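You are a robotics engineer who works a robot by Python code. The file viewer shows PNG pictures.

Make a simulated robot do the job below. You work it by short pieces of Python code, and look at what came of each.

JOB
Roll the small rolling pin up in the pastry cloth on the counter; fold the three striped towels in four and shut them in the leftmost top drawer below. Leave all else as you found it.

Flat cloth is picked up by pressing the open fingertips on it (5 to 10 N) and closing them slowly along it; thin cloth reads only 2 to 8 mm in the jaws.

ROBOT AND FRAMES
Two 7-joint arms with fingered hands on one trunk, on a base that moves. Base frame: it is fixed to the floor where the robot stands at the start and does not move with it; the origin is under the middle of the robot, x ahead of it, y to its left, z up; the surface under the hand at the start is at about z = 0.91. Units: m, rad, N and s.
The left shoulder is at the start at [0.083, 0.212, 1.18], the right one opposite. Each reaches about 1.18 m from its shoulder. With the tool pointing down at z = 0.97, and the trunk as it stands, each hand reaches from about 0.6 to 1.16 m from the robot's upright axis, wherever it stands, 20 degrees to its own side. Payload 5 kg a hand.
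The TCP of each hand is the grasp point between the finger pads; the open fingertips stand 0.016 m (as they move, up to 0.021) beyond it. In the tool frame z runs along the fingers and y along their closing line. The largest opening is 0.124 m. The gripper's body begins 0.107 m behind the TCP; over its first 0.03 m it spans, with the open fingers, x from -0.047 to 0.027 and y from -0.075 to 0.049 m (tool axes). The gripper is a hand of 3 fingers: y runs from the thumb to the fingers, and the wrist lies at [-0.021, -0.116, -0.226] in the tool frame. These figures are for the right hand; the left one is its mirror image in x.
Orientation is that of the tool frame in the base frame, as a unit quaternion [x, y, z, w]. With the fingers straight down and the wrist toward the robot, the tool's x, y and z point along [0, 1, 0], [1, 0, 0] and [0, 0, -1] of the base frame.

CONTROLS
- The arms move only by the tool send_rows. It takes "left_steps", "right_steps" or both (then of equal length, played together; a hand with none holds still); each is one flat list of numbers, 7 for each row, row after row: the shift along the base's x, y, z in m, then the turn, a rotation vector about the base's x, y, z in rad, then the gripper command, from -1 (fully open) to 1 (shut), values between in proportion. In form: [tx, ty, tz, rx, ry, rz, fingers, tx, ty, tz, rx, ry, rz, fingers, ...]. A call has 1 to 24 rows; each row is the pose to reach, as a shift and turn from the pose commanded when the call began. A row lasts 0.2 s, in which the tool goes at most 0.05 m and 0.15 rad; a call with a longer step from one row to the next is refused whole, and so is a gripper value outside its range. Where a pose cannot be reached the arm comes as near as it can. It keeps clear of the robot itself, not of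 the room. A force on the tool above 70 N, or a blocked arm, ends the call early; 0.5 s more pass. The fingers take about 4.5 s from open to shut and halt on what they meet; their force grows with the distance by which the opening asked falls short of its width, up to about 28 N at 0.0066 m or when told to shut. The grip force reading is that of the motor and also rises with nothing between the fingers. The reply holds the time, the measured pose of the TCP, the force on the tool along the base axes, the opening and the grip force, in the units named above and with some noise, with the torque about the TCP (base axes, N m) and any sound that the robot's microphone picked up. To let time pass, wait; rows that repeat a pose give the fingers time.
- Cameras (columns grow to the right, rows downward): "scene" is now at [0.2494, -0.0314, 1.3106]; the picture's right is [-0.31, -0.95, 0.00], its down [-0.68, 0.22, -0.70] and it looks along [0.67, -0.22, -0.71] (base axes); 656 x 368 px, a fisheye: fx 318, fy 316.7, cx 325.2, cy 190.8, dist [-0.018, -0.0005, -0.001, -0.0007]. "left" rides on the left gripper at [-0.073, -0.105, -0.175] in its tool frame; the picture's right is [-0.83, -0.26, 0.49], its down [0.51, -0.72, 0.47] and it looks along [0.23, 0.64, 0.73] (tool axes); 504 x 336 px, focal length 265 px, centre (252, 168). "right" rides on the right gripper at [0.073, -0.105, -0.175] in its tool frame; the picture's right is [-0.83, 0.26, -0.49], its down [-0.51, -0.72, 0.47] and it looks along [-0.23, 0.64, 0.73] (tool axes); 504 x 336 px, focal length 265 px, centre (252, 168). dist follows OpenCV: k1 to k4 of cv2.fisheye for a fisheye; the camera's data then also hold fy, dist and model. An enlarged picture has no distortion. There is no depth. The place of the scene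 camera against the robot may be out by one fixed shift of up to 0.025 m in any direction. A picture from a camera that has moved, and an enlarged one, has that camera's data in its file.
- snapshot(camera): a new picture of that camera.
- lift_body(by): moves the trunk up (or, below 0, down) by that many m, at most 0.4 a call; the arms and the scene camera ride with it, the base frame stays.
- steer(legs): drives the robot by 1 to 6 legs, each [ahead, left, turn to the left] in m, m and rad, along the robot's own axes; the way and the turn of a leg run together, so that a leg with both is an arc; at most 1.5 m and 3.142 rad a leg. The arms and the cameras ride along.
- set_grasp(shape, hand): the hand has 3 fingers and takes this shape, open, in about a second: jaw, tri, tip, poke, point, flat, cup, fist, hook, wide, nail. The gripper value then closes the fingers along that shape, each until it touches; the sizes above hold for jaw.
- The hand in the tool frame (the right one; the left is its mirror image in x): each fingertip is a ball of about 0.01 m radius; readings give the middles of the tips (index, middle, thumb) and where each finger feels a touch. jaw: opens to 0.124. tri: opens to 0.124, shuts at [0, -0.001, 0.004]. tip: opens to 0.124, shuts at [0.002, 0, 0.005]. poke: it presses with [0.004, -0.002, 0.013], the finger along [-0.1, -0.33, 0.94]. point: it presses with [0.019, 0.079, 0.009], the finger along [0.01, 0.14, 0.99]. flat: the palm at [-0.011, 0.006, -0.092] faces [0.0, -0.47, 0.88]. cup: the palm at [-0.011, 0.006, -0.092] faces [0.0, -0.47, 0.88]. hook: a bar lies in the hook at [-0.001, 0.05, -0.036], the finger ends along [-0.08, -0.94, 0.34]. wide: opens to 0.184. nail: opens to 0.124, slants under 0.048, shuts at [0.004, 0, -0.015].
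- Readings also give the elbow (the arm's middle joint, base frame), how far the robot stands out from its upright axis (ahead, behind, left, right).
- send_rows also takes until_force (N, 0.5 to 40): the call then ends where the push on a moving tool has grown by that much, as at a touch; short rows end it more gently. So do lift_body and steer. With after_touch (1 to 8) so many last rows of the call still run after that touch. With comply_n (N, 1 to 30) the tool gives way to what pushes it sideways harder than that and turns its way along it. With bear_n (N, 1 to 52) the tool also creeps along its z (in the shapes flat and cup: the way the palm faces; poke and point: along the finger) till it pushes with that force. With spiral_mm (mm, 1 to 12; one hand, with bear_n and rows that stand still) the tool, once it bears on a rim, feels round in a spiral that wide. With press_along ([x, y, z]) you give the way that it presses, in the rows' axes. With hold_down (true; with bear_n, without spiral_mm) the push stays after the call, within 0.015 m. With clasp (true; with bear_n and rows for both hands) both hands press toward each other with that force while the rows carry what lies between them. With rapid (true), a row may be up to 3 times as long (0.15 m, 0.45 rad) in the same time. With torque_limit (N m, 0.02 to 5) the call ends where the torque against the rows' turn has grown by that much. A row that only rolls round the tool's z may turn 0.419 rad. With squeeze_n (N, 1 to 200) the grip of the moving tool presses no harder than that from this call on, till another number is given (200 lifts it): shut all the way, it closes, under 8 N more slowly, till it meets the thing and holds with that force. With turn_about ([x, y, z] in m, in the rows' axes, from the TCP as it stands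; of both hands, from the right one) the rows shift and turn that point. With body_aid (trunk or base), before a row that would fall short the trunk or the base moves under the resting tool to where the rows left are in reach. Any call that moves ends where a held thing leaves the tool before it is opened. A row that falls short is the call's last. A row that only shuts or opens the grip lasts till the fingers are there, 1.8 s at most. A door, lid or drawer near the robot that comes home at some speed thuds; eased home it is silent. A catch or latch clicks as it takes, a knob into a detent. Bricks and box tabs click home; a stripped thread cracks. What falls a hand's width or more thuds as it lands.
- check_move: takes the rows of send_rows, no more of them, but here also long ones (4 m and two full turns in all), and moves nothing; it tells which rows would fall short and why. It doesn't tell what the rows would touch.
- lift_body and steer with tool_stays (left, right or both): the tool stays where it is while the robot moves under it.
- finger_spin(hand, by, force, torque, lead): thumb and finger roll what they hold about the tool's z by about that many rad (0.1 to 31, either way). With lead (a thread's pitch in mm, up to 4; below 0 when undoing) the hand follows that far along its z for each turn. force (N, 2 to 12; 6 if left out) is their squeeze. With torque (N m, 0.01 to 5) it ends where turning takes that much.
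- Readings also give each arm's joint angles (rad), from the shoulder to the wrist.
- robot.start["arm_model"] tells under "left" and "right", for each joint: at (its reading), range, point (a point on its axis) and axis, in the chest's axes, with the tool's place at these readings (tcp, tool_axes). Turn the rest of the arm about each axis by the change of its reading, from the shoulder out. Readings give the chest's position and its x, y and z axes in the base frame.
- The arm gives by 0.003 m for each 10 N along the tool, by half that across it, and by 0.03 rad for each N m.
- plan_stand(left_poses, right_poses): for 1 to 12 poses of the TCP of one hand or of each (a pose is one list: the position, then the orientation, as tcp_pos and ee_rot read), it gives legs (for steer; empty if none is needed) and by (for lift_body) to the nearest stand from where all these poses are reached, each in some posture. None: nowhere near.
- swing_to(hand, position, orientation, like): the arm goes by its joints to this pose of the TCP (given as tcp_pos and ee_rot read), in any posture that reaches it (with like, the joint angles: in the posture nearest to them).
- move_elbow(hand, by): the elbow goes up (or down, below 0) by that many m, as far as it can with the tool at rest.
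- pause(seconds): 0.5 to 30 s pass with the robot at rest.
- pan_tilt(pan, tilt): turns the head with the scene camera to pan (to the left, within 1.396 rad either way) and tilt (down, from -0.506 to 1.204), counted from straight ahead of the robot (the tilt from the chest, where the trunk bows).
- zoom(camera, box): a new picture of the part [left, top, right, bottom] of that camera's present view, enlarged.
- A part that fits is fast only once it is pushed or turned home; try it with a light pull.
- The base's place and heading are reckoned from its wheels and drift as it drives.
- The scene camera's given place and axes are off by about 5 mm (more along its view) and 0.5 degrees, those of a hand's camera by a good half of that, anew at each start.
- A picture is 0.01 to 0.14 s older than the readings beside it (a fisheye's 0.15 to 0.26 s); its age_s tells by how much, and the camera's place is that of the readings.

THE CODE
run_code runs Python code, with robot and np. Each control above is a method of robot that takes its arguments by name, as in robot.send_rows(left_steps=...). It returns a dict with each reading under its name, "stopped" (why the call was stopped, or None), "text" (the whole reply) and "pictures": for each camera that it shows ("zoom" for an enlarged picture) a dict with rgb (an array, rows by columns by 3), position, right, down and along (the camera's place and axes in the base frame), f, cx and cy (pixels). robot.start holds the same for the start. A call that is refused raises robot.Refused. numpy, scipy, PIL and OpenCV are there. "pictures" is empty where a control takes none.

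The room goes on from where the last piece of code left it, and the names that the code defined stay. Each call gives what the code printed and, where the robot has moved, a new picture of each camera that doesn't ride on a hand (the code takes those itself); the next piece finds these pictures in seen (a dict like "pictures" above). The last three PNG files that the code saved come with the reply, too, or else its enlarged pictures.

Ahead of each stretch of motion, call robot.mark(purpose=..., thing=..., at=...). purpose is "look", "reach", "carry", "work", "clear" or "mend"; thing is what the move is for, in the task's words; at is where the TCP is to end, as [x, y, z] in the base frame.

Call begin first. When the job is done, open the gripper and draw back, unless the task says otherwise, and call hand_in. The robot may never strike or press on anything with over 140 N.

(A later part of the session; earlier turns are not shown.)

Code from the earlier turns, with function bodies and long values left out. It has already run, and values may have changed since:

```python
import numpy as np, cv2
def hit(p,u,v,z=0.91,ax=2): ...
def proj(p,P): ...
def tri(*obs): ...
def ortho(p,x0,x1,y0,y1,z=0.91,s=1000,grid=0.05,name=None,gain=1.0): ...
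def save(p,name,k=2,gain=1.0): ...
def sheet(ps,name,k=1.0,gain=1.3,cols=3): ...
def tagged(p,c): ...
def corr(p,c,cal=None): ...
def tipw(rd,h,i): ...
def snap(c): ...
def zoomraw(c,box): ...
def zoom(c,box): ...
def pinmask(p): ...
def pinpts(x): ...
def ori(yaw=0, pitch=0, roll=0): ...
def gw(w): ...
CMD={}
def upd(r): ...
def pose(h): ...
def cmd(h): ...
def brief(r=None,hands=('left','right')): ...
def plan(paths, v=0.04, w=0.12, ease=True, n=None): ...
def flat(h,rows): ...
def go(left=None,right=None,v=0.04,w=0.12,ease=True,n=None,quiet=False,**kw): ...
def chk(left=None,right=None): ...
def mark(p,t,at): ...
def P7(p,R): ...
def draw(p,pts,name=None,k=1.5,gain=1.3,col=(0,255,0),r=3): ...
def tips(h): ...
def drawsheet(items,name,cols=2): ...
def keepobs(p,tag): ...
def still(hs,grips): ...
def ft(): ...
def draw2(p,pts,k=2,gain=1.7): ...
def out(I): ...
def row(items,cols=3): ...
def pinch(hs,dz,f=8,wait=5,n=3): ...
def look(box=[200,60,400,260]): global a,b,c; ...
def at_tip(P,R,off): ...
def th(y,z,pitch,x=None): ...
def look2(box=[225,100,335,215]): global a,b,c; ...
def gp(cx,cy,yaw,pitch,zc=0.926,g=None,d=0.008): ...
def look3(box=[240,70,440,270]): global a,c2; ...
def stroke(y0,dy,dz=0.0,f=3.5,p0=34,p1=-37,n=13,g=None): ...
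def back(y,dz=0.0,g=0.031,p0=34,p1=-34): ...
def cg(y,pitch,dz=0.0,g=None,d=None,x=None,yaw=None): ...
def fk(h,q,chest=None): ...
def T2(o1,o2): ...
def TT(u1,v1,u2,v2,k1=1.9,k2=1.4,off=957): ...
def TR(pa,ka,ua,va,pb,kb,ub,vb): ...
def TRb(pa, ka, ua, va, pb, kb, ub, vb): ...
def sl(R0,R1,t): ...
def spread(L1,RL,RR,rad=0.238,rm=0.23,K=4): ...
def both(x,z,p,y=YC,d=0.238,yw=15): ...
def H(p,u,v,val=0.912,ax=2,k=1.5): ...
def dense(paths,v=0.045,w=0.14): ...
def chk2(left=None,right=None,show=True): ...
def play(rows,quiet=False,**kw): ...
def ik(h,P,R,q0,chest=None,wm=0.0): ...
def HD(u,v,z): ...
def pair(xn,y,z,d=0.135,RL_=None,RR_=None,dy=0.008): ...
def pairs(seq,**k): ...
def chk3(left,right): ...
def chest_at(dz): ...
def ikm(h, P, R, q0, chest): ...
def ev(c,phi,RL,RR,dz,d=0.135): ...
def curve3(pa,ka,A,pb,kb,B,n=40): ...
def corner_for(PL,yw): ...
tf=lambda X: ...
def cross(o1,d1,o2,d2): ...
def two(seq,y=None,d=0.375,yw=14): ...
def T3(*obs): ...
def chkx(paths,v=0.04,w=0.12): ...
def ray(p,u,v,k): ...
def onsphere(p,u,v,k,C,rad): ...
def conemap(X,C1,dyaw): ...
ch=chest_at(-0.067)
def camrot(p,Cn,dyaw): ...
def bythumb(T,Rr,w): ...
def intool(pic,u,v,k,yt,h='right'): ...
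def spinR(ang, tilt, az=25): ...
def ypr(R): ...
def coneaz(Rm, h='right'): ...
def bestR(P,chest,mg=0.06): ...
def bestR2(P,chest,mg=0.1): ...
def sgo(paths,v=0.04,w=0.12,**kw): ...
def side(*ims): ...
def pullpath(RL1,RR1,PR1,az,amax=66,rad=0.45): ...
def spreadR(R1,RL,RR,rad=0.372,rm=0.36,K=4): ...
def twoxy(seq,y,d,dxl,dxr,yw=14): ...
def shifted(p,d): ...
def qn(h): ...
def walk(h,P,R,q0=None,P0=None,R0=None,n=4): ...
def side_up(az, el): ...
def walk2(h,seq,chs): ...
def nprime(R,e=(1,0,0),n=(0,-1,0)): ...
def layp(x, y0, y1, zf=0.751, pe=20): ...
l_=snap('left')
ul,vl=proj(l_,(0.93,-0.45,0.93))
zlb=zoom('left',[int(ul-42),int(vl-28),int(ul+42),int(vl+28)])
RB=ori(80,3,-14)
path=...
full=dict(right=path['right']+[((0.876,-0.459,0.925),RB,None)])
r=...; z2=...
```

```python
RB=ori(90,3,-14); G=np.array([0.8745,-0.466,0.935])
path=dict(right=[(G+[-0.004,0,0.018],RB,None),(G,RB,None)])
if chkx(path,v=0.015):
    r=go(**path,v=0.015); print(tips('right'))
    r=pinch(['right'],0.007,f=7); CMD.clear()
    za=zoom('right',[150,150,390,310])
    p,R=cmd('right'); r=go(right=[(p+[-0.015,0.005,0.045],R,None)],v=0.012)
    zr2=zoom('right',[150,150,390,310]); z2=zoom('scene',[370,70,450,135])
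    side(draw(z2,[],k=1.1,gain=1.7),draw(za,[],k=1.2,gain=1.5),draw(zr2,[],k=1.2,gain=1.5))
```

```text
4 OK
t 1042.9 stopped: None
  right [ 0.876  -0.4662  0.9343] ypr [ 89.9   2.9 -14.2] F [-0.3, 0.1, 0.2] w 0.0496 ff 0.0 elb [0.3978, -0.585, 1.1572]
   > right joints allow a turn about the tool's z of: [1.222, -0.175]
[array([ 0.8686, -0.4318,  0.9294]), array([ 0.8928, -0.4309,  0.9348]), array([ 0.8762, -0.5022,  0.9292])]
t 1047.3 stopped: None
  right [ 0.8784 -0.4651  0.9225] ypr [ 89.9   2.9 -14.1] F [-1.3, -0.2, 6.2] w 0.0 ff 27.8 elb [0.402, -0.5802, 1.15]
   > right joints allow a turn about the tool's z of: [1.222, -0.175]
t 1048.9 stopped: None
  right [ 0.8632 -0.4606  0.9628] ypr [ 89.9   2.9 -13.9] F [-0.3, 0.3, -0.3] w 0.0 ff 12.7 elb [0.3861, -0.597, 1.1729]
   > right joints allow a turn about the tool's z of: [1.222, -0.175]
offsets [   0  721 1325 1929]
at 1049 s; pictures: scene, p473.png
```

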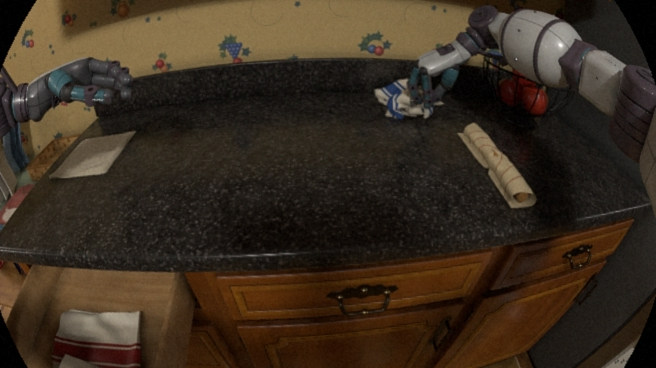

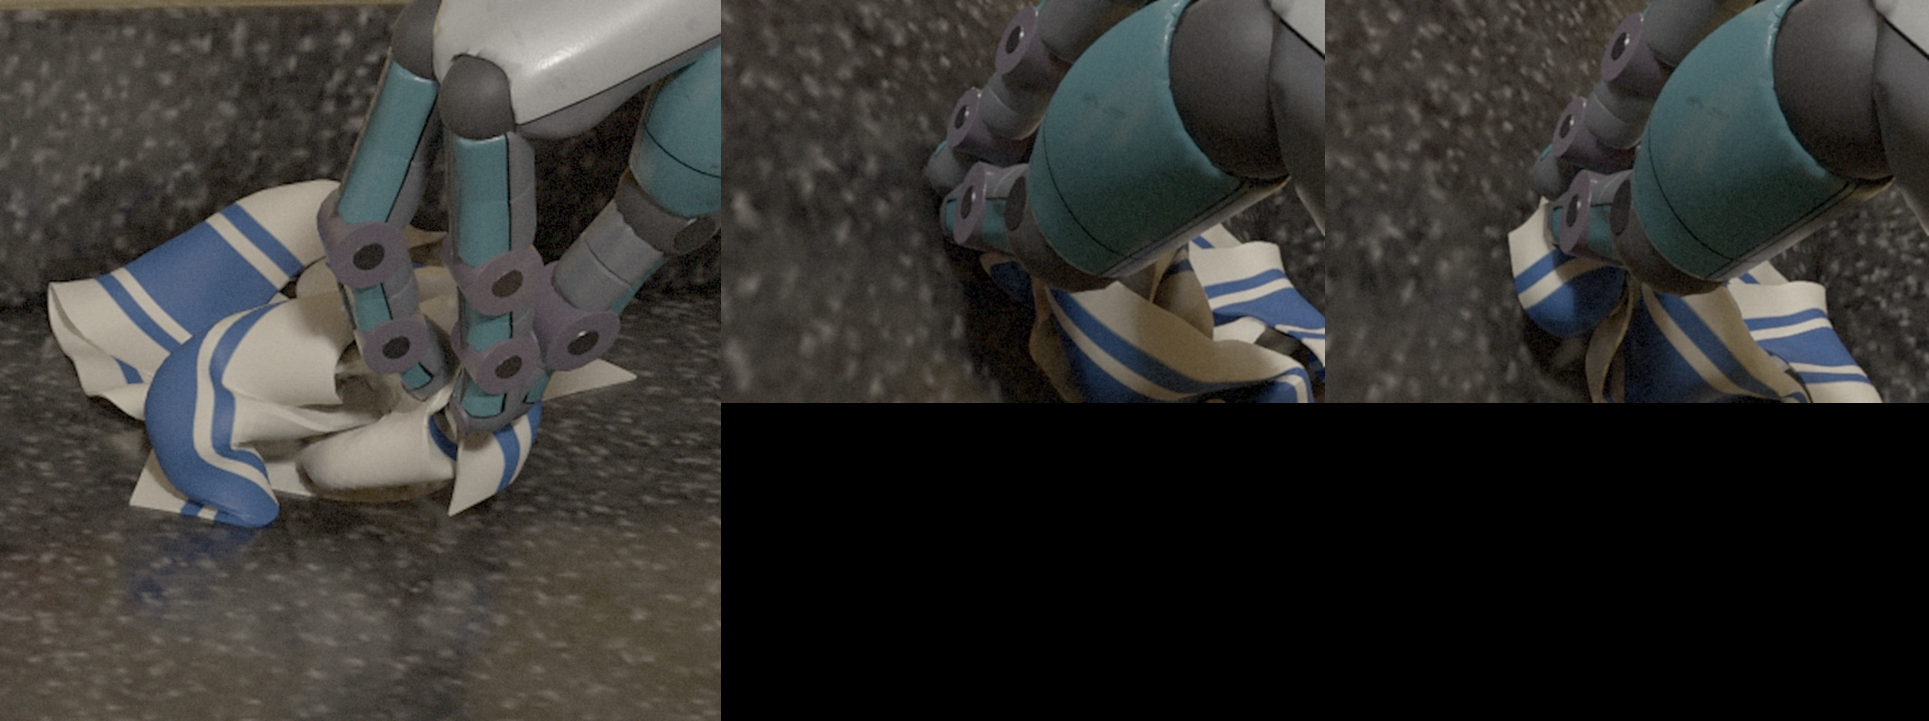

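```python
mark('carry','blue towel: lift it to hang',(0.58,-0.13,1.44))
path=dict(right=[((0.845,-0.44,1.02),RB,None),((0.77,-0.35,1.12),ori(80,8,-14),None)])
r=go(**path,v=0.02)
z2=zoom('scene',[330,0,470,140]); side(draw(z2,[],k=1.3,gain=1.7),draw(snap('right'),[],k=1.8,gain=1.4))
```

```text
t 1052.0 stopped: None
  right [ 0.7696 -0.3503  1.1155] ypr [ 80.6   8.1 -13.9] F [-0.1, 0.2, 0.0] w 0.0 ff 12.5 elb [0.3081, -0.6561, 1.2508]
   > right joints allow a turn about the tool's z of: [3.142, -1.047]
offsets [   0  852 1759]
at 1052 s; pictures: scene, p474.png
```

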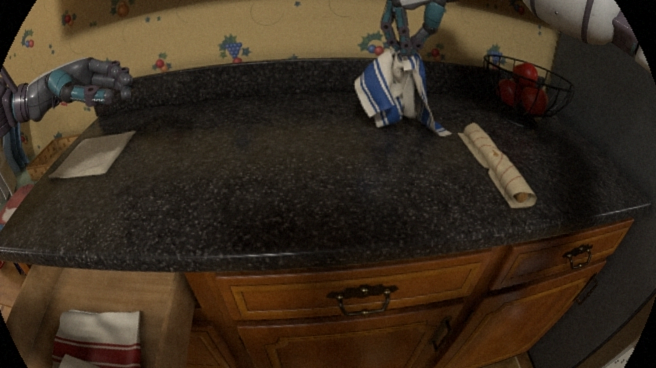

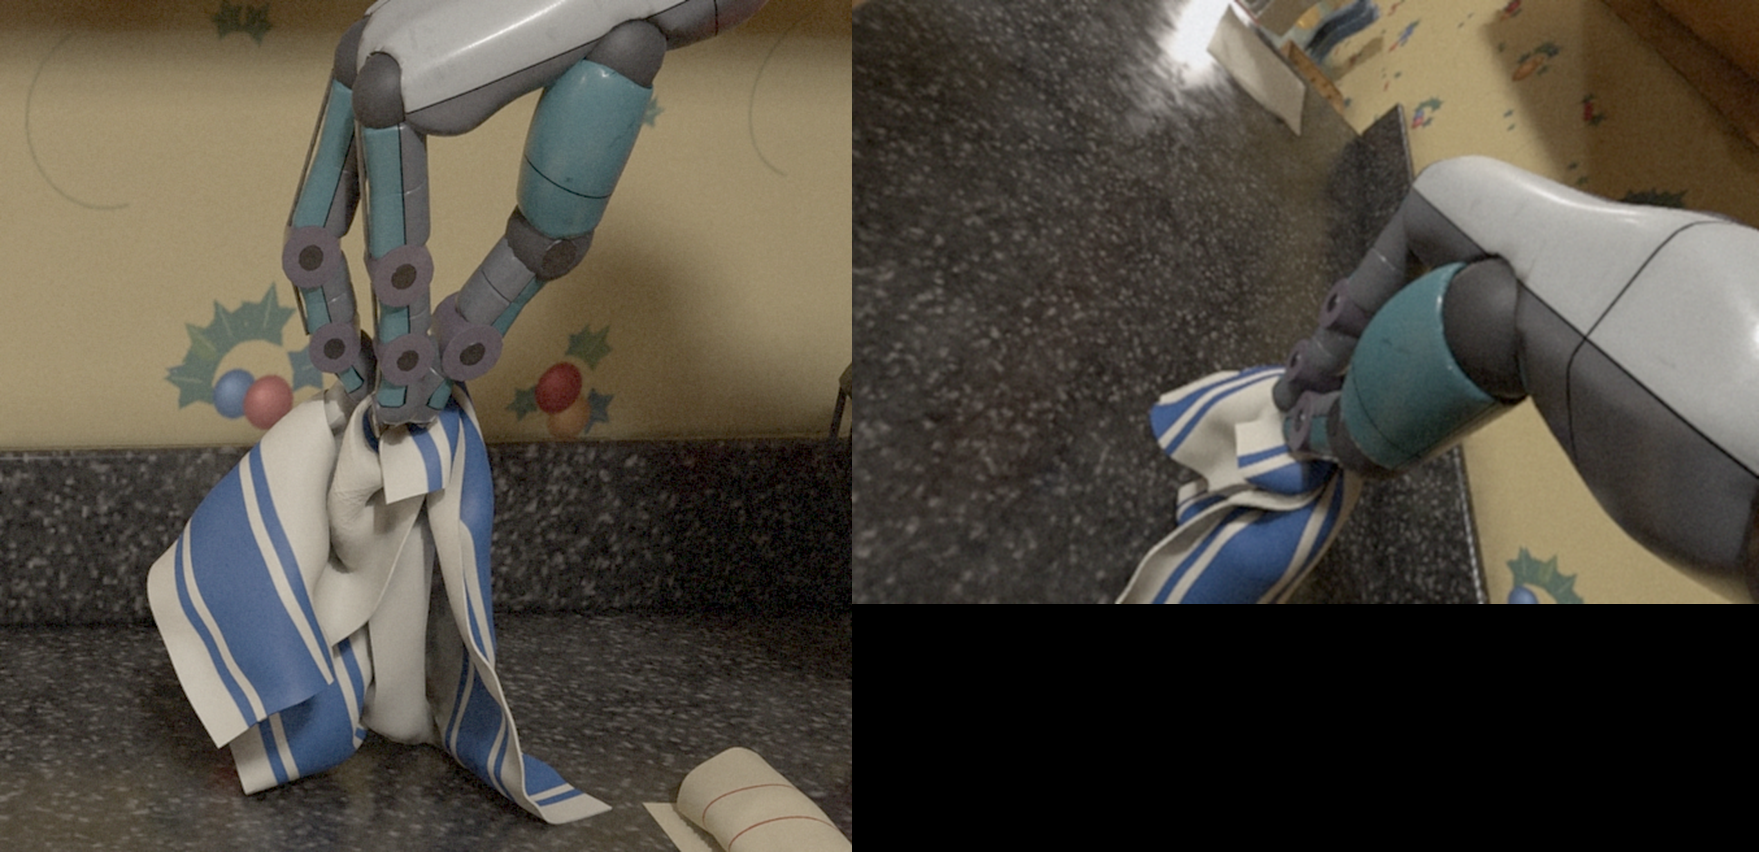

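```python
path=dict(right=[((0.68,-0.24,1.24),ori(80,12,-14),None),((0.585,-0.12,1.33),ori(80,14,-14),None)],
          left=[((0.595,0.125,1.135),ori(-18,0,-74),None),((0.59,0.12,1.14),ori(-20,0,-75),None)])
if chkx(path,v=0.022):
    r=go(**path,v=0.02)
    upd(robot.pause(seconds=4))
    za=shifted(zoom('scene',[170,0,340,160]),(0,-0.0035,-0.003)); zl=zoom('left',[190,130,430,320])
    side(draw(za,[],k=1.3,gain=1.6),draw(zl,[],k=2.1,gain=1.1))
```

```text
20 OK
t 1058.4 stopped: None
  left [0.5901 0.1197 1.1398] ypr [-19.9  -0.3 -74.9] F [-0.3, 0.6, -0.3] w 0.0264 ff 0.2 elb [0.161, 0.5631, 1.1379]
  right [ 0.5854 -0.1206  1.3254] ypr [ 79.9  13.8 -13.8] F [-0.3, 0.1, 0.0] w 0.0 ff 13.0 elb [0.262, -0.61, 1.382]
   > left joints allow a turn about the tool's z of: [0.175, -2.443]
   > right joints allow a turn about the tool's z of: [1.745, -0.698]
offsets [   0  852 1910]
at 1063 s; pictures: scene, p475.png
```

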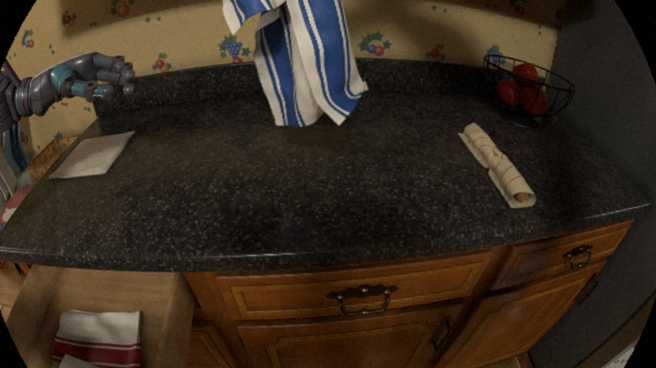

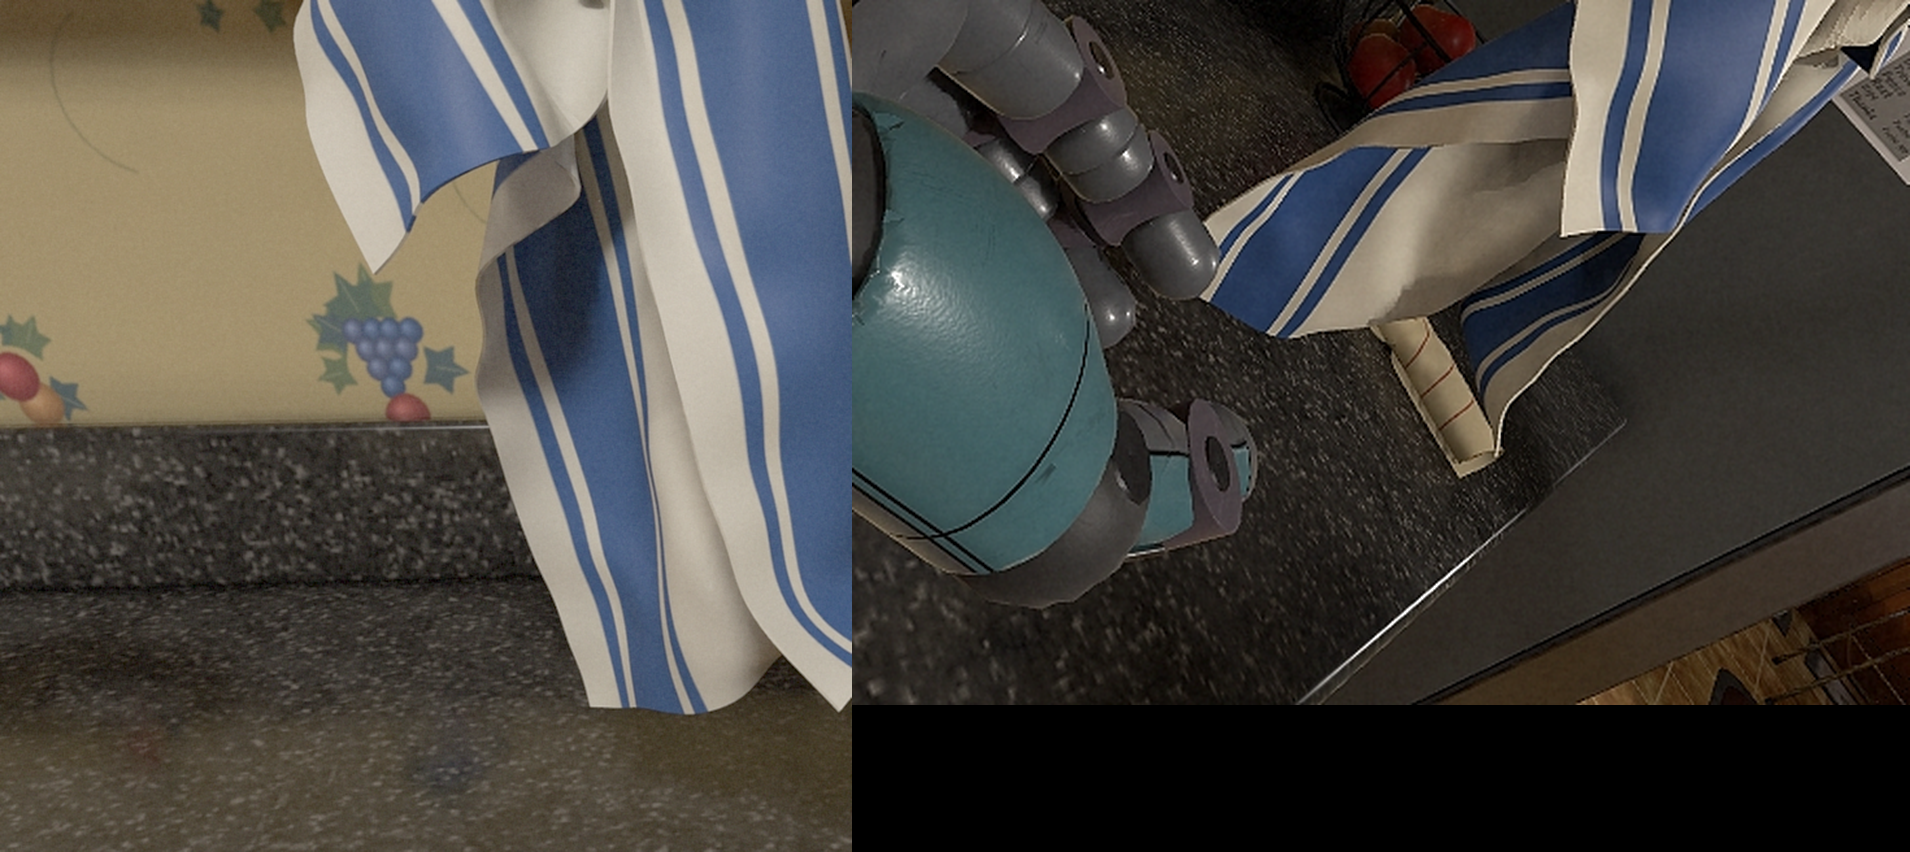

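```python
o=852
print('Cb',TR(za,1.3,375,273,zl,2.1,1561-o,236))
print('hem',TR(za,1.3,407,233,zl,2.1,1607-o,233),TR(za,1.3,414,218,zl,2.1,1620-o,232),TR(za,1.3,422,202,zl,2.1,1638-o,232))
curve3(za,1.3,[(460,175),(520,152),(560,145),(600,105)],zl,2.1,[(1638-o,232),(1675-o,228),(1710-o,185),(1750-o,130),(1790-o,70),(1810-o,20)])
print('edge');curve3(za,1.3,[(350,228),(325,178),(306,120),(295,40)],zl,2.1,[(1561-o,236),(1568-o,170),(1575-o,110),(1570-o,50),(1578-o,0)])
print('Cd',TR(za,1.3,690,713,zl,2.1,1280-o,337),TR(za,1.3,637,708,zl,2.1,1205-o,298))
```

```text
Cb (array([ 0.5825, -0.0616,  1.1829]), array([0.0023, 0.0023]))
hem (array([ 0.5759, -0.0724,  1.1935]), array([0.0027, 0.0027])) (array([ 0.5741, -0.075 ,  1.1969]), array([0.0025, 0.0025])) (array([ 0.571 , -0.0779,  1.201 ]), array([0.0027, 0.0027]))
(460, 175) [ 0.5709 -0.088   1.2043] [0.0001 0.0001]
(520, 152) [ 0.5686 -0.1036  1.209 ] [0.0002 0.0002]
(560, 145) [ 0.568  -0.1137  1.2103] [0.0005 0.0005]
(600, 105) [ 0.5717 -0.1245  1.2189] [0.0001 0.0001]
edge
(350, 228) [ 0.5868 -0.0559  1.1906] [0.0001 0.0001]
(325, 178) [ 0.5966 -0.0501  1.2012] [0.0001 0.0001]
(306, 120) [ 0.6076 -0.046   1.2131] [0.0002 0.0002]
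(295, 40) [ 0.6297 -0.0431  1.2298] [0.0002 0.0002]
Cd (array([ 0.6265, -0.1445,  1.0272]), array([0.0022, 0.0022])) (array([ 0.6606, -0.1247,  1.0132]), array([0.0016, 0.0016]))
at 1063 s; pictures: none, as the robot has not moved
```

```python
for z in (1.205,1.28,1.35):
  for yw,pt in [(-30,0),(-30,15),(-30,-15),(-42,0)]:
    print(z,yw,pt,walk2('left',[((0.58,-0.06,z),ori(yw,pt,rl)) for rl in (-85,-100,-110,-120)],ch))
print(walk('right',(0.585,-0.12,1.41),ori(80,14,-14))[1:], qn('left'))
```

```text
1.205 -30 0 [(0.0, 0.13, 1), (0.021, 0.0, 1), (0.058, 0.0, 1), (0.093, 0.0, 1)]
1.205 -30 15 [(0.002, 0.0, 5), (0.062, 0.0, 1), (0.102, 0.0, 1), (0.14, 0.0, 1)]
1.205 -30 -15 [(0.0, 0.25, 5), (0.0, 0.06, 1), (0.013, 0.0, 1), (0.043, 0.0, 1)]
1.205 -42 0 [(0.0, 0.07, 1), (0.031, 0.0, 1), (0.069, 0.0, 1), (0.105, 0.0, 1)]
1.28 -30 0 [(0.0, 0.2, 1), (0.0, 0.0, 1), (0.032, 0.0, 1), (0.065, 0.0, 1)]
1.28 -30 15 [(0.0, 0.05, 1), (0.036, 0.0, 1), (0.074, 0.0, 1), (0.111, 0.0, 1)]
1.28 -30 -15 [(0.0, 0.3, 5), (0.0, 0.15, 1), (0.0, 0.01, 1), (0.016, 0.0, 1)]
1.28 -42 0 [(0.0, 0.13, 1), (0.006, 0.0, 1), (0.044, 0.0, 1), (0.079, 0.0, 1)]
1.35 -30 0 [(0.0, 0.27, 1), (0.0, 0.07, 1), (0.004, 0.0, 1), (0.036, 0.0, 1)]
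1.35 -30 15 [(0.0, 0.14, 1), (0.008, 0.0, 5), (0.045, 0.0, 1), (0.081, 0.0, 1)]
1.35 -30 -15 [(0.0, 0.34, 2), (0.0, 0.23, 1), (0.0, 0.12, 1), (0.0, 0.0, 1)]
1.35 -42 0 [(0.0, 0.19, 5), (0.0, 0.03, 1), (0.016, 0.0, 1), (0.05, 0.0, 1)]
(np.float64(0.0), np.float64(0.11), 2, array([ 0.29, -0.59,  1.38])) [-0.728  1.841  1.454  1.838  2.831 -0.778  0.19 ]
at 1063 s; pictures: none, as the robot has not moved
```

```python
RK=ori(-34,-14,-104); G=np.array([0.585,-0.063,1.301]); zt=RK.apply([0,0,1])
p,R=cmd('right'); pre=G-0.055*zt+[0,0,-0.025]
path=dict(right=[(p+[0,0,0.05],R,None),(p+[0,0,0.09],R,None)],left=[((0.605,0.06,1.20),ori(-27,-7,-90),None),(pre,RK,None)])
if chkx(dict(right=path['right']+[path['right'][-1]],left=path['left']+[(G,RK,None)]),v=0.02):
    mark('reach','blue towel corner',G)
    r=go(**path,v=0.018,w=0.08)
    upd(robot.pan_tilt(pan=0,tilt=0.3)); upd(robot.pause(seconds=1.5))
    s=snap('scene'); u,v=proj(s,G); za=shifted(zoom('scene',[int(u-65),int(v-55),int(u+55),int(v+65)]),(0,-0.0035,-0.003)); zl=zoom('left',[190,140,400,300])
    side(draw(za,[pose('left')[0]]+tips('left'),k=1.3,gain=1.6),draw(zl,[G],k=2.1,gain=1.2))
```

```text
15 OK
t 1065.4 stopped: None
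  left [ 0.6123 -0.0169  1.2636] ypr [ -34.1  -13.8 -103.9] F [-0.5, 0.5, 0.0] w 0.0264 ff 0.1 elb [0.2918, 0.4941, 1.085]
  right [ 0.585  -0.1208  1.4163] ypr [ 79.9  13.8 -13.8] F [-0.2, 0.3, -0.2] w 0.0 ff 12.2 elb [0.2621, -0.579, 1.4119]
   > left joints allow a turn about the tool's z of: [0.0, -1.92]
   > right joints allow a turn about the tool's z of: [1.571, -0.349]
offsets [   0  852 1910]
at 1068 s; pictures: scene, p476.png
```

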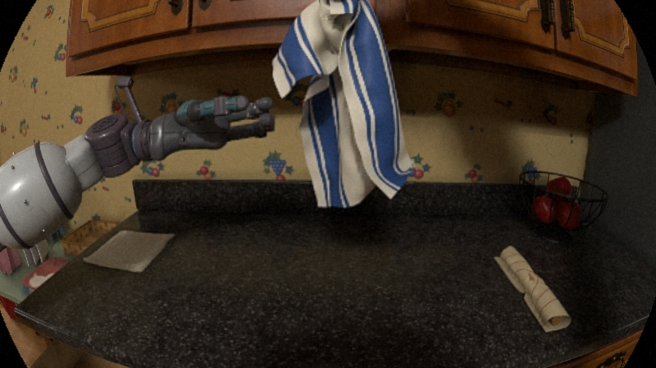

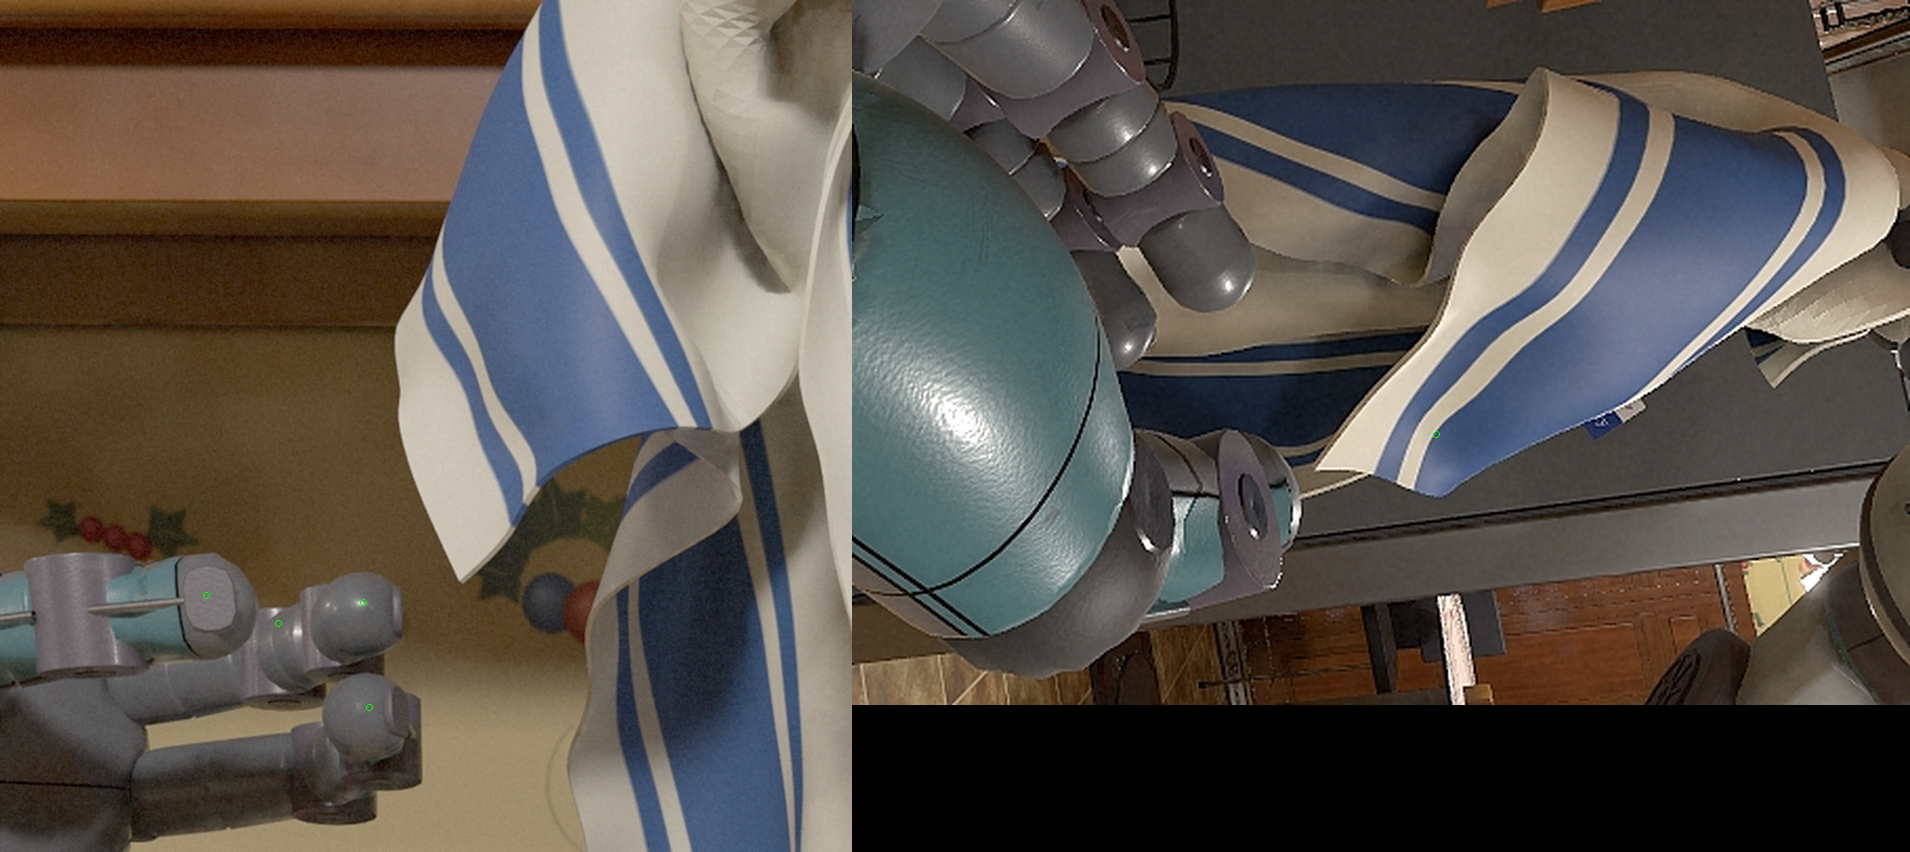

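```python
o=852
K=TR(za,1.3,462,581,zl,2.1,1316-o,469); print('Cb',K)
h=[TR(za,1.3,512,525,zl,2.1,1375-o,475),TR(za,1.3,523,507,zl,2.1,1398-o,482),TR(za,1.3,535,487,zl,2.1,1414-o,489)]; print(h)
print('edge');e=curve3(za,1.3,[(440,530),(418,470),(400,410),(396,340),(420,280)],zl,2.1,[(1316-o,469),(1370-o,395),(1440-o,318),(1460-o,250),(1525-o,170),(1547-o,80)])
print('desc');curve3(za,1.3,[(738,490),(690,550),(600,600)],zl,2.1,[(1500-o,120),(1445-o,195),(1425-o,280),(1380-o,268),(1260-o,255)])
hd=h[2][0]-K[0]; hd/=np.linalg.norm(hd); ed=e[1][0]-K[0]; ed/=np.linalg.norm(ed); print(hd,ed,hd@ed, RK.inv().apply(hd),RK.inv().apply(ed))
```

```text
Cb (array([ 0.582 , -0.0603,  1.2738]), array([0.0009, 0.0009]))
[(array([ 0.5765, -0.0711,  1.2846]), array([0.0011, 0.0011])), (array([ 0.5737, -0.0736,  1.2885]), array([0.0017, 0.0017])), (array([ 0.5711, -0.0762,  1.2917]), array([0.0013, 0.0013]))]
edge
(440, 530) [ 0.5902 -0.0551  1.2827] [0.0002 0.0002]
(418, 470) [ 0.601  -0.0496  1.2945] [0.0001 0.0001]
(400, 410) [ 0.6104 -0.045   1.3063] [0.0001 0.0001]
(396, 340) [ 0.6305 -0.0418  1.3216] [0.0002 0.0002]
(420, 280) [ 0.653  -0.0444  1.3363] [0.0001 0.0001]
desc
(738, 490) [ 0.618  -0.1158  1.2912] [0.0001 0.0001]
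(690, 550) [ 0.6224 -0.1055  1.279 ] [0.0001 0.0001]
(600, 600) [ 0.6277 -0.0852  1.2677] [0.0004 0.0004]
[-0.4143 -0.6044  0.6804] [0.6319 0.3559 0.6885] -0.008470965846378612 [-0.462  -0.17    0.8704] [-0.8813  0.1487 -0.4485]
at 1068 s; pictures: none, as the robot has not moved
```

```python
G=np.array([0.5895,-0.0605,1.298])
path=dict(left=[(G-0.012*zt+[0,0,-0.016],RK,None),(G,RK,None)])
if chkx(path,v=0.014):
    r=go(**path,v=0.014)
    za=shifted(zoom('scene',[int(u-65),int(v-55),int(u+55),int(v+65)]),(0,-0.0035,-0.003)); zl=zoom('left',[190,140,400,300])
    side(draw(za,[pose('left')[0]]+tips('left'),k=1.3,gain=1.6),draw(zl,[pose('left')[0]]+tips('left'),k=2.1,gain=1.2))
```

```text
6 OK
t 1069.8 stopped: None
  left [ 0.5897 -0.0604  1.2982] ypr [ -34.2  -13.9 -103.9] F [-0.4, 0.1, 0.1] w 0.0264 ff 0.0 elb [0.3041, 0.4842, 1.1079]
   > left joints allow a turn about the tool's z of: [0.175, -1.745]
offsets [   0  852 1910]
at 1070 s; pictures: scene, p477.png
```

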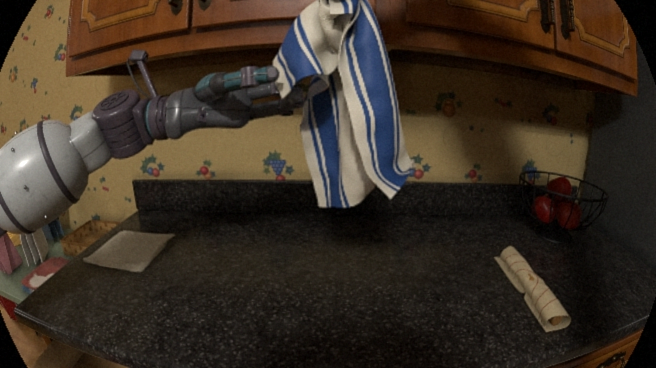

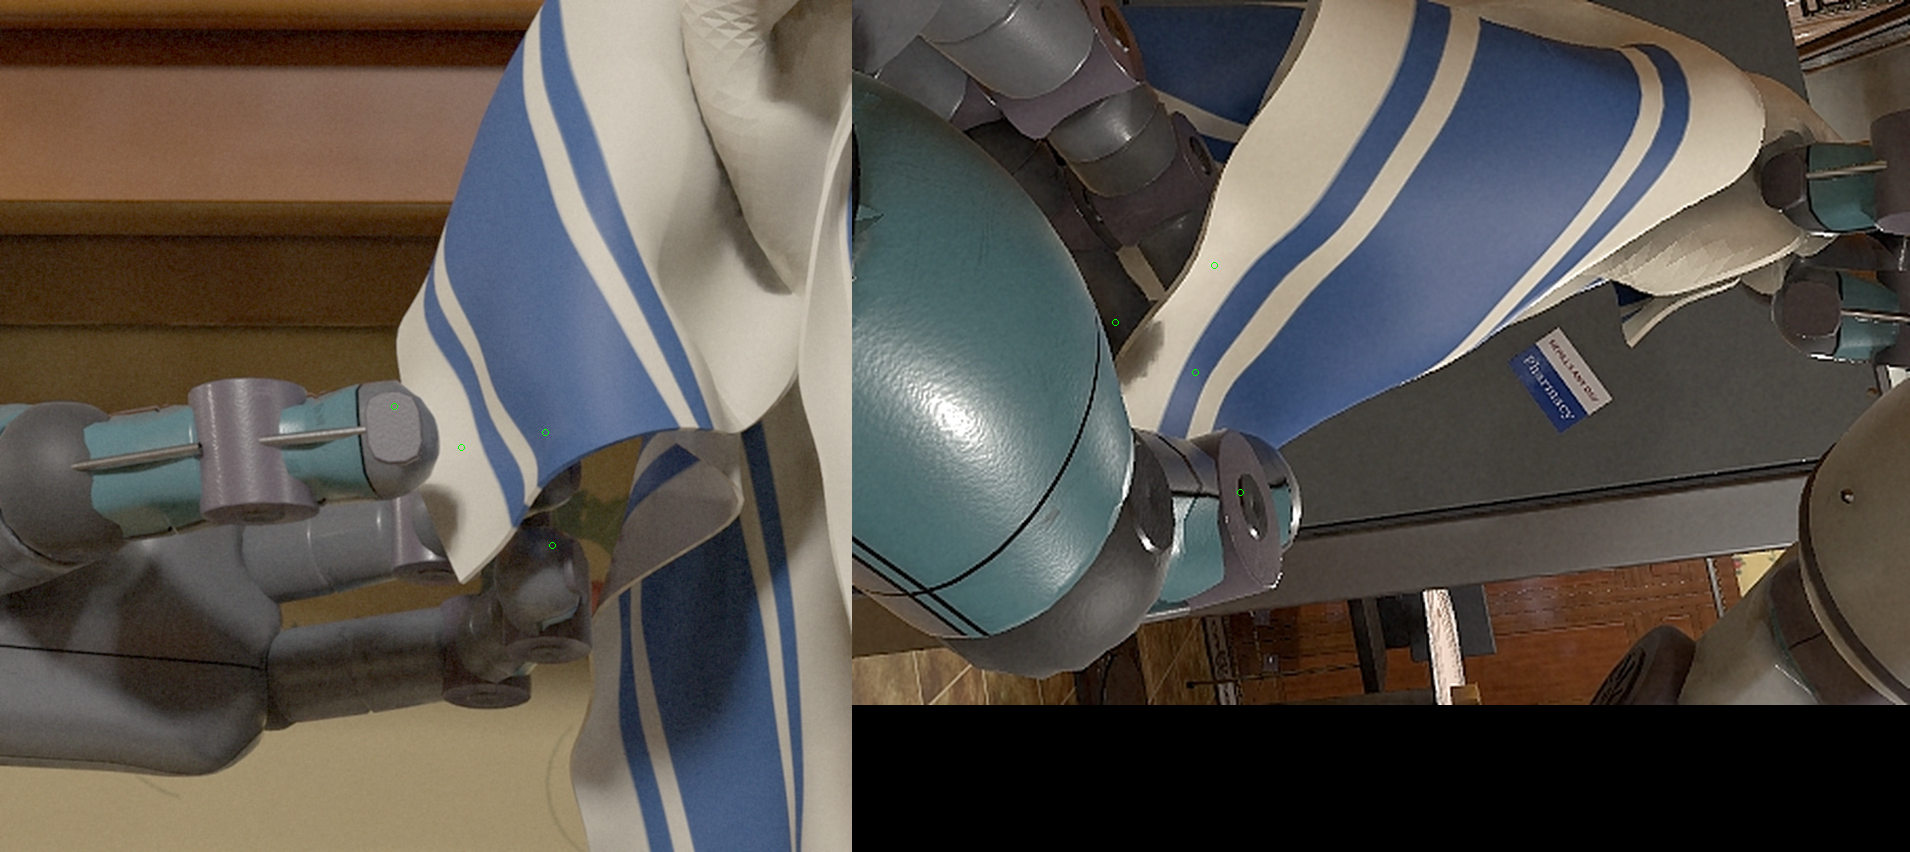

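```python
p,R=cmd('left'); r=play(dict(left=[(p,R,1.0)]*2))
za=shifted(zoom('scene',[int(u-65),int(v-55),int(u+55),int(v+65)]),(0,-0.0035,-0.003)); out(draw(za,[],k=1.0,gain=1.6))
Lp=[((0.60,-0.015,1.365),ori(-33,-2,-55)),((0.60,-0.025,1.45),ori(-35,12,3))]
Rp=[((0.56,-0.125,1.385),ori(72,25,-8)),((0.56,-0.09,1.345),ori(65,42,0))]
path=dict(left=[(p,R,None) for p,R in Lp],right=[(p,R,None) for p,R in Rp])
rows=plan(path,0.02,0.1); print([round(float(np.linalg.norm(np.array(a[0])-b[0])),3) for a,b in zip(rows['left'],rows['right'])])
if r['left_finger_force']>20 and chkx(path,v=0.02,w=0.1):
    mark('work','blue towel: hand over to the corner',Lp[-1][0])
    r=sgo(path,v=0.02,w=0.1)
    zs2=zoom('scene',[200,0,440,250])
    side(draw(zs2,[],k=1.2,gain=1.6),draw(snap('left'),[],k=1.15),draw(snap('right'),[],k=1.15))
```

```text
t 1072.2 stopped: None
  left [ 0.5897 -0.0602  1.298 ] ypr [ -34.2  -13.9 -103.9] F [-0.5, 0.2, 0.4] w 0.0 ff 27.7 elb [0.3041, 0.4842, 1.1079]
   > left joints allow a turn about the tool's z of: [0.175, -1.745]
[0.133, 0.13, 0.128, 0.125, 0.124, 0.123, 0.122, 0.122, 0.121, 0.12, 0.118, 0.116, 0.115, 0.114, 0.114, 0.114, 0.115, 0.117, 0.119, 0.121, 0.124, 0.127, 0.13]
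23 OK
t 1077.9 stopped: None
  left [ 0.6004 -0.0253  1.4502] ypr [-34.9  11.8   2.9] F [-0.3, 0.5, -0.5] w 0.0 ff 28.0 elb [0.2901, 0.3782, 1.3831]
  right [ 0.5602 -0.0904  1.3404] ypr [64.5 42.2  0.6] F [-0.1, 0.2, 0.3] w 0.0 ff 13.2 elb [0.2352, -0.67, 1.33]
   > left joints allow a turn about the tool's z of: [0.873, -0.698]
   > right joints allow a turn about the tool's z of: [0.524, -1.745]
offsets [   0  787 1366 1945]
at 1078 s; pictures: scene, p478.png, p479.png
```

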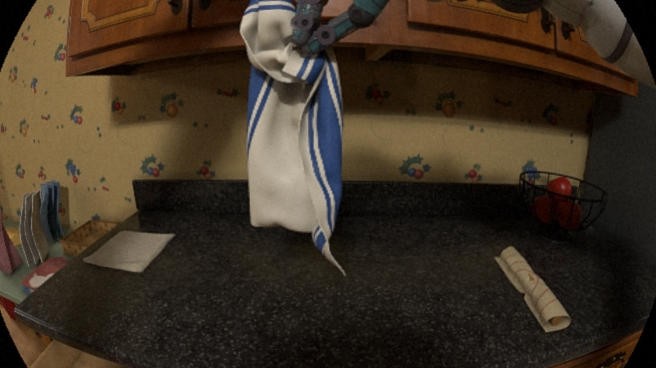

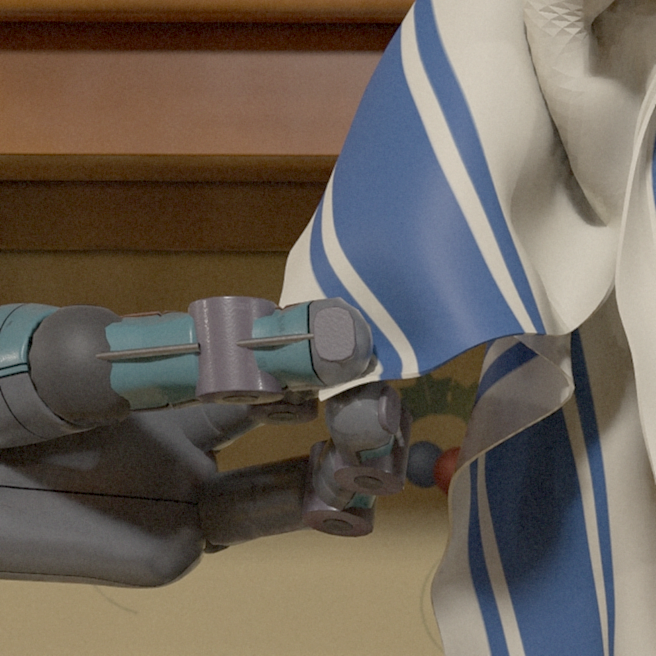

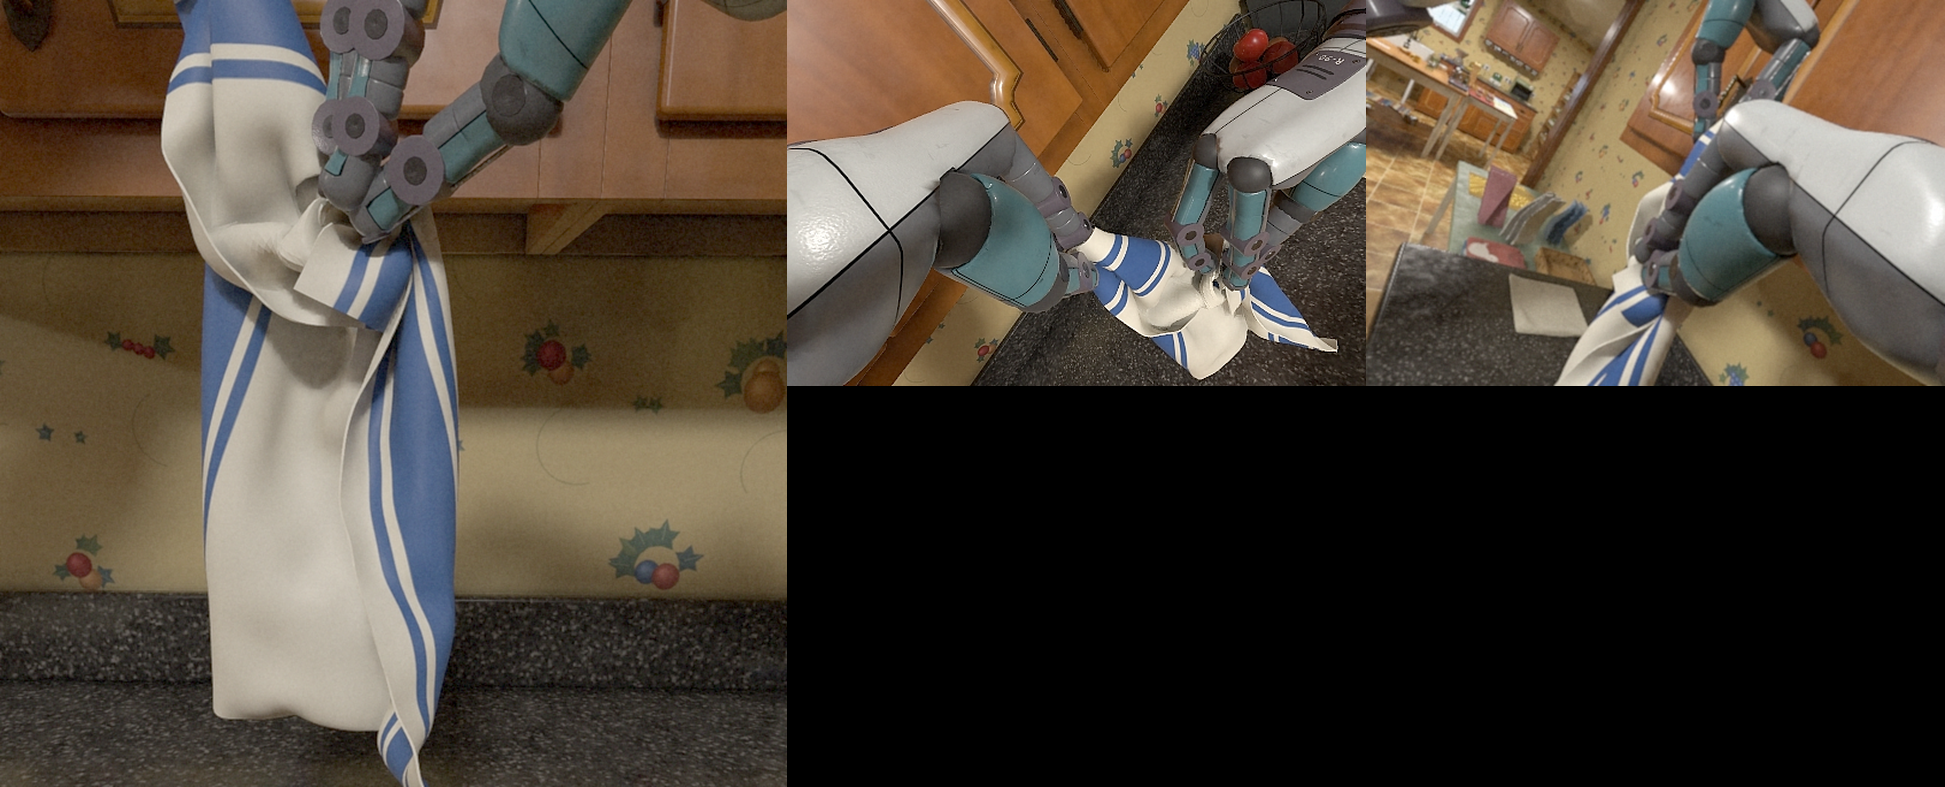

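```python
p,R=cmd('right'); pl,Rl=cmd('left')
path=dict(right=[(p+[-0.01,-0.06,0.02],R,None),((0.57,-0.20,1.27),ori(35,20,40),gw(0.03)),((0.585,-0.19,1.12),ori(2,-2,85),gw(0.026))],
          left=[(pl+[0,0,0.01],Rl,None),((0.595,-0.02,1.48),ori(-38,16,8),None),((0.59,-0.02,1.49),ori(-40,18,10),None)])
if chkx(path,v=0.03):
    mark('clear','blue towel',(0.585,-0.19,1.12))
    r=play(dict(right=[(p,R,gw(0.04))]*2),quiet=True)
    r=sgo(path,v=0.03)
    upd(robot.pause(seconds=4))
    zs2=zoom('scene',[170,10,430,300])
    side(draw(zs2,[],k=1.2,gain=1.6),draw(snap('left'),[],k=1.15),draw(snap('right'),[],k=1.15))
```

```text
19 OK
t 1087.8 stopped: None
  right [ 0.585  -0.1918  1.1155] ypr [ 1.9 -2.1 85. ] F [-0.2, 0.5, 0.7] w 0.0274 ff 0.0 elb [0.1871, -0.755, 1.1469]
  left [ 0.5899 -0.02    1.4901] ypr [-39.9  17.8  10.1] F [-0.6, 0.7, -0.2] w 0.0 ff 27.9 elb [0.277, 0.3839, 1.3901]
   > left joints allow a turn about the tool's z of: [0.873, -0.873]
   > right joints allow a turn about the tool's z of: [2.618, 0.0]
offsets [   0  787 1366 1945]
at 1092 s; pictures: scene, p480.png
```

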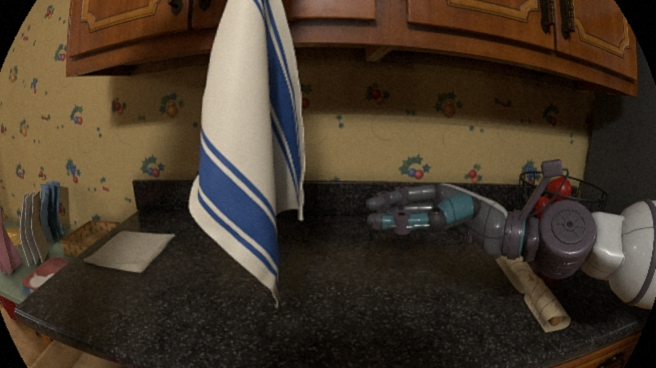

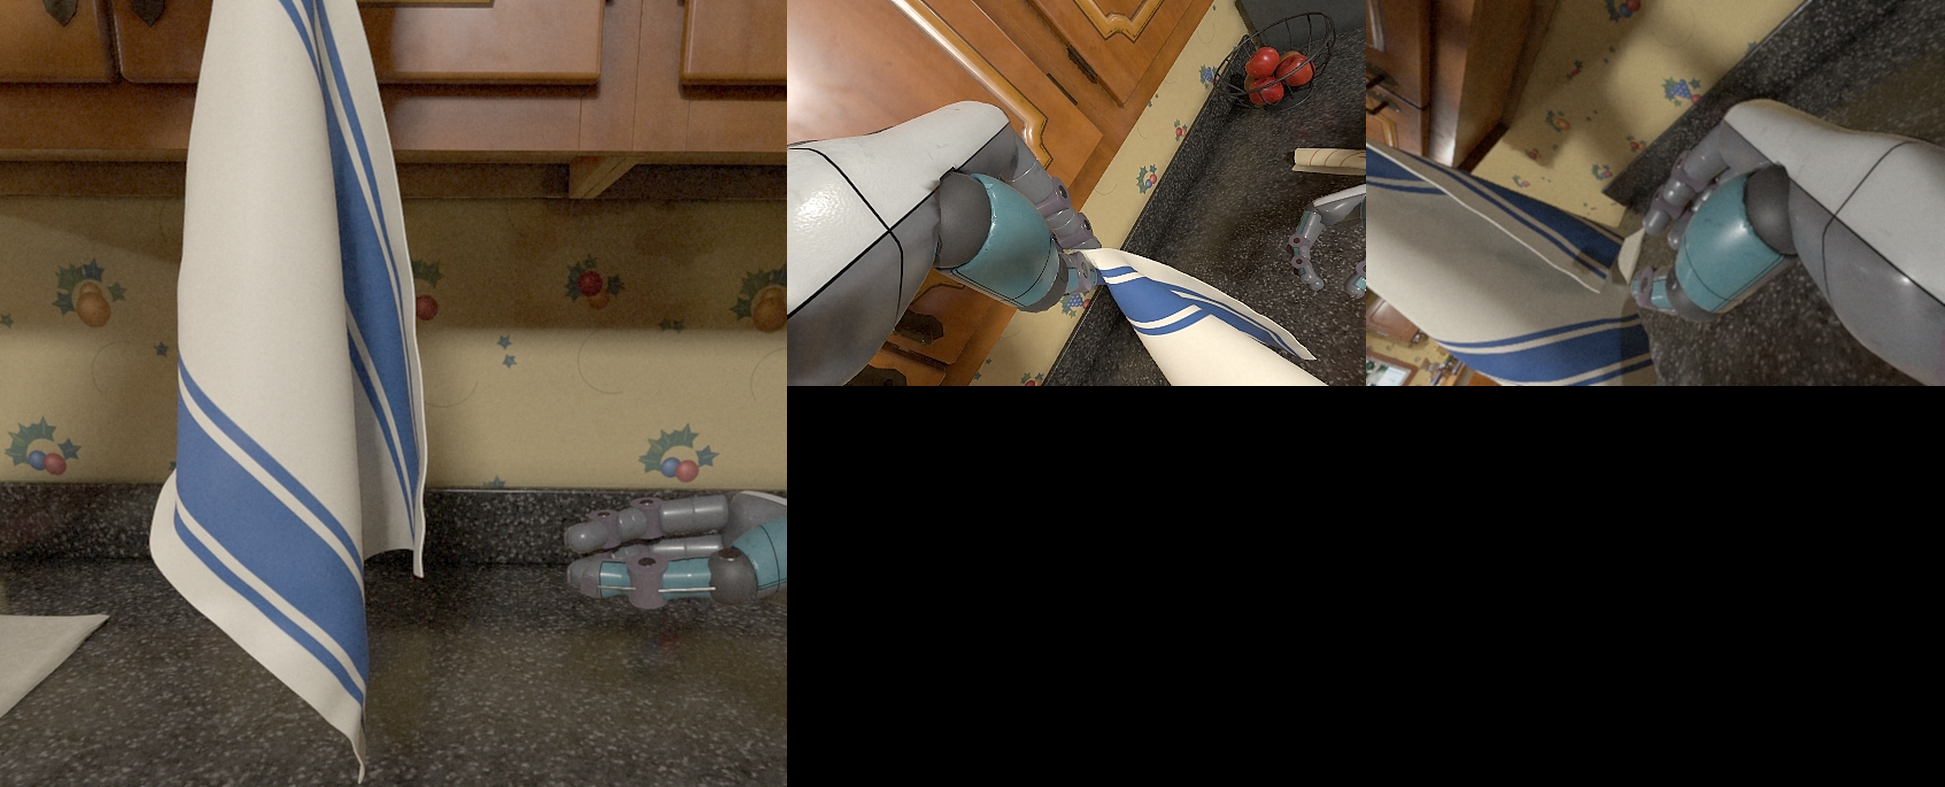

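```python
za=shifted(zoom('scene',[240,150,340,250]),(0,-0.0085,-0.007)); zr2=zoom('right',[130,170,290,300])
side(draw(za,[],k=1.3,gain=1.7),draw(zr2,[],k=2.1,gain=1.7))
```

```text
offsets [   0  852 1910]
at 1094 s; pictures: p481.png
```

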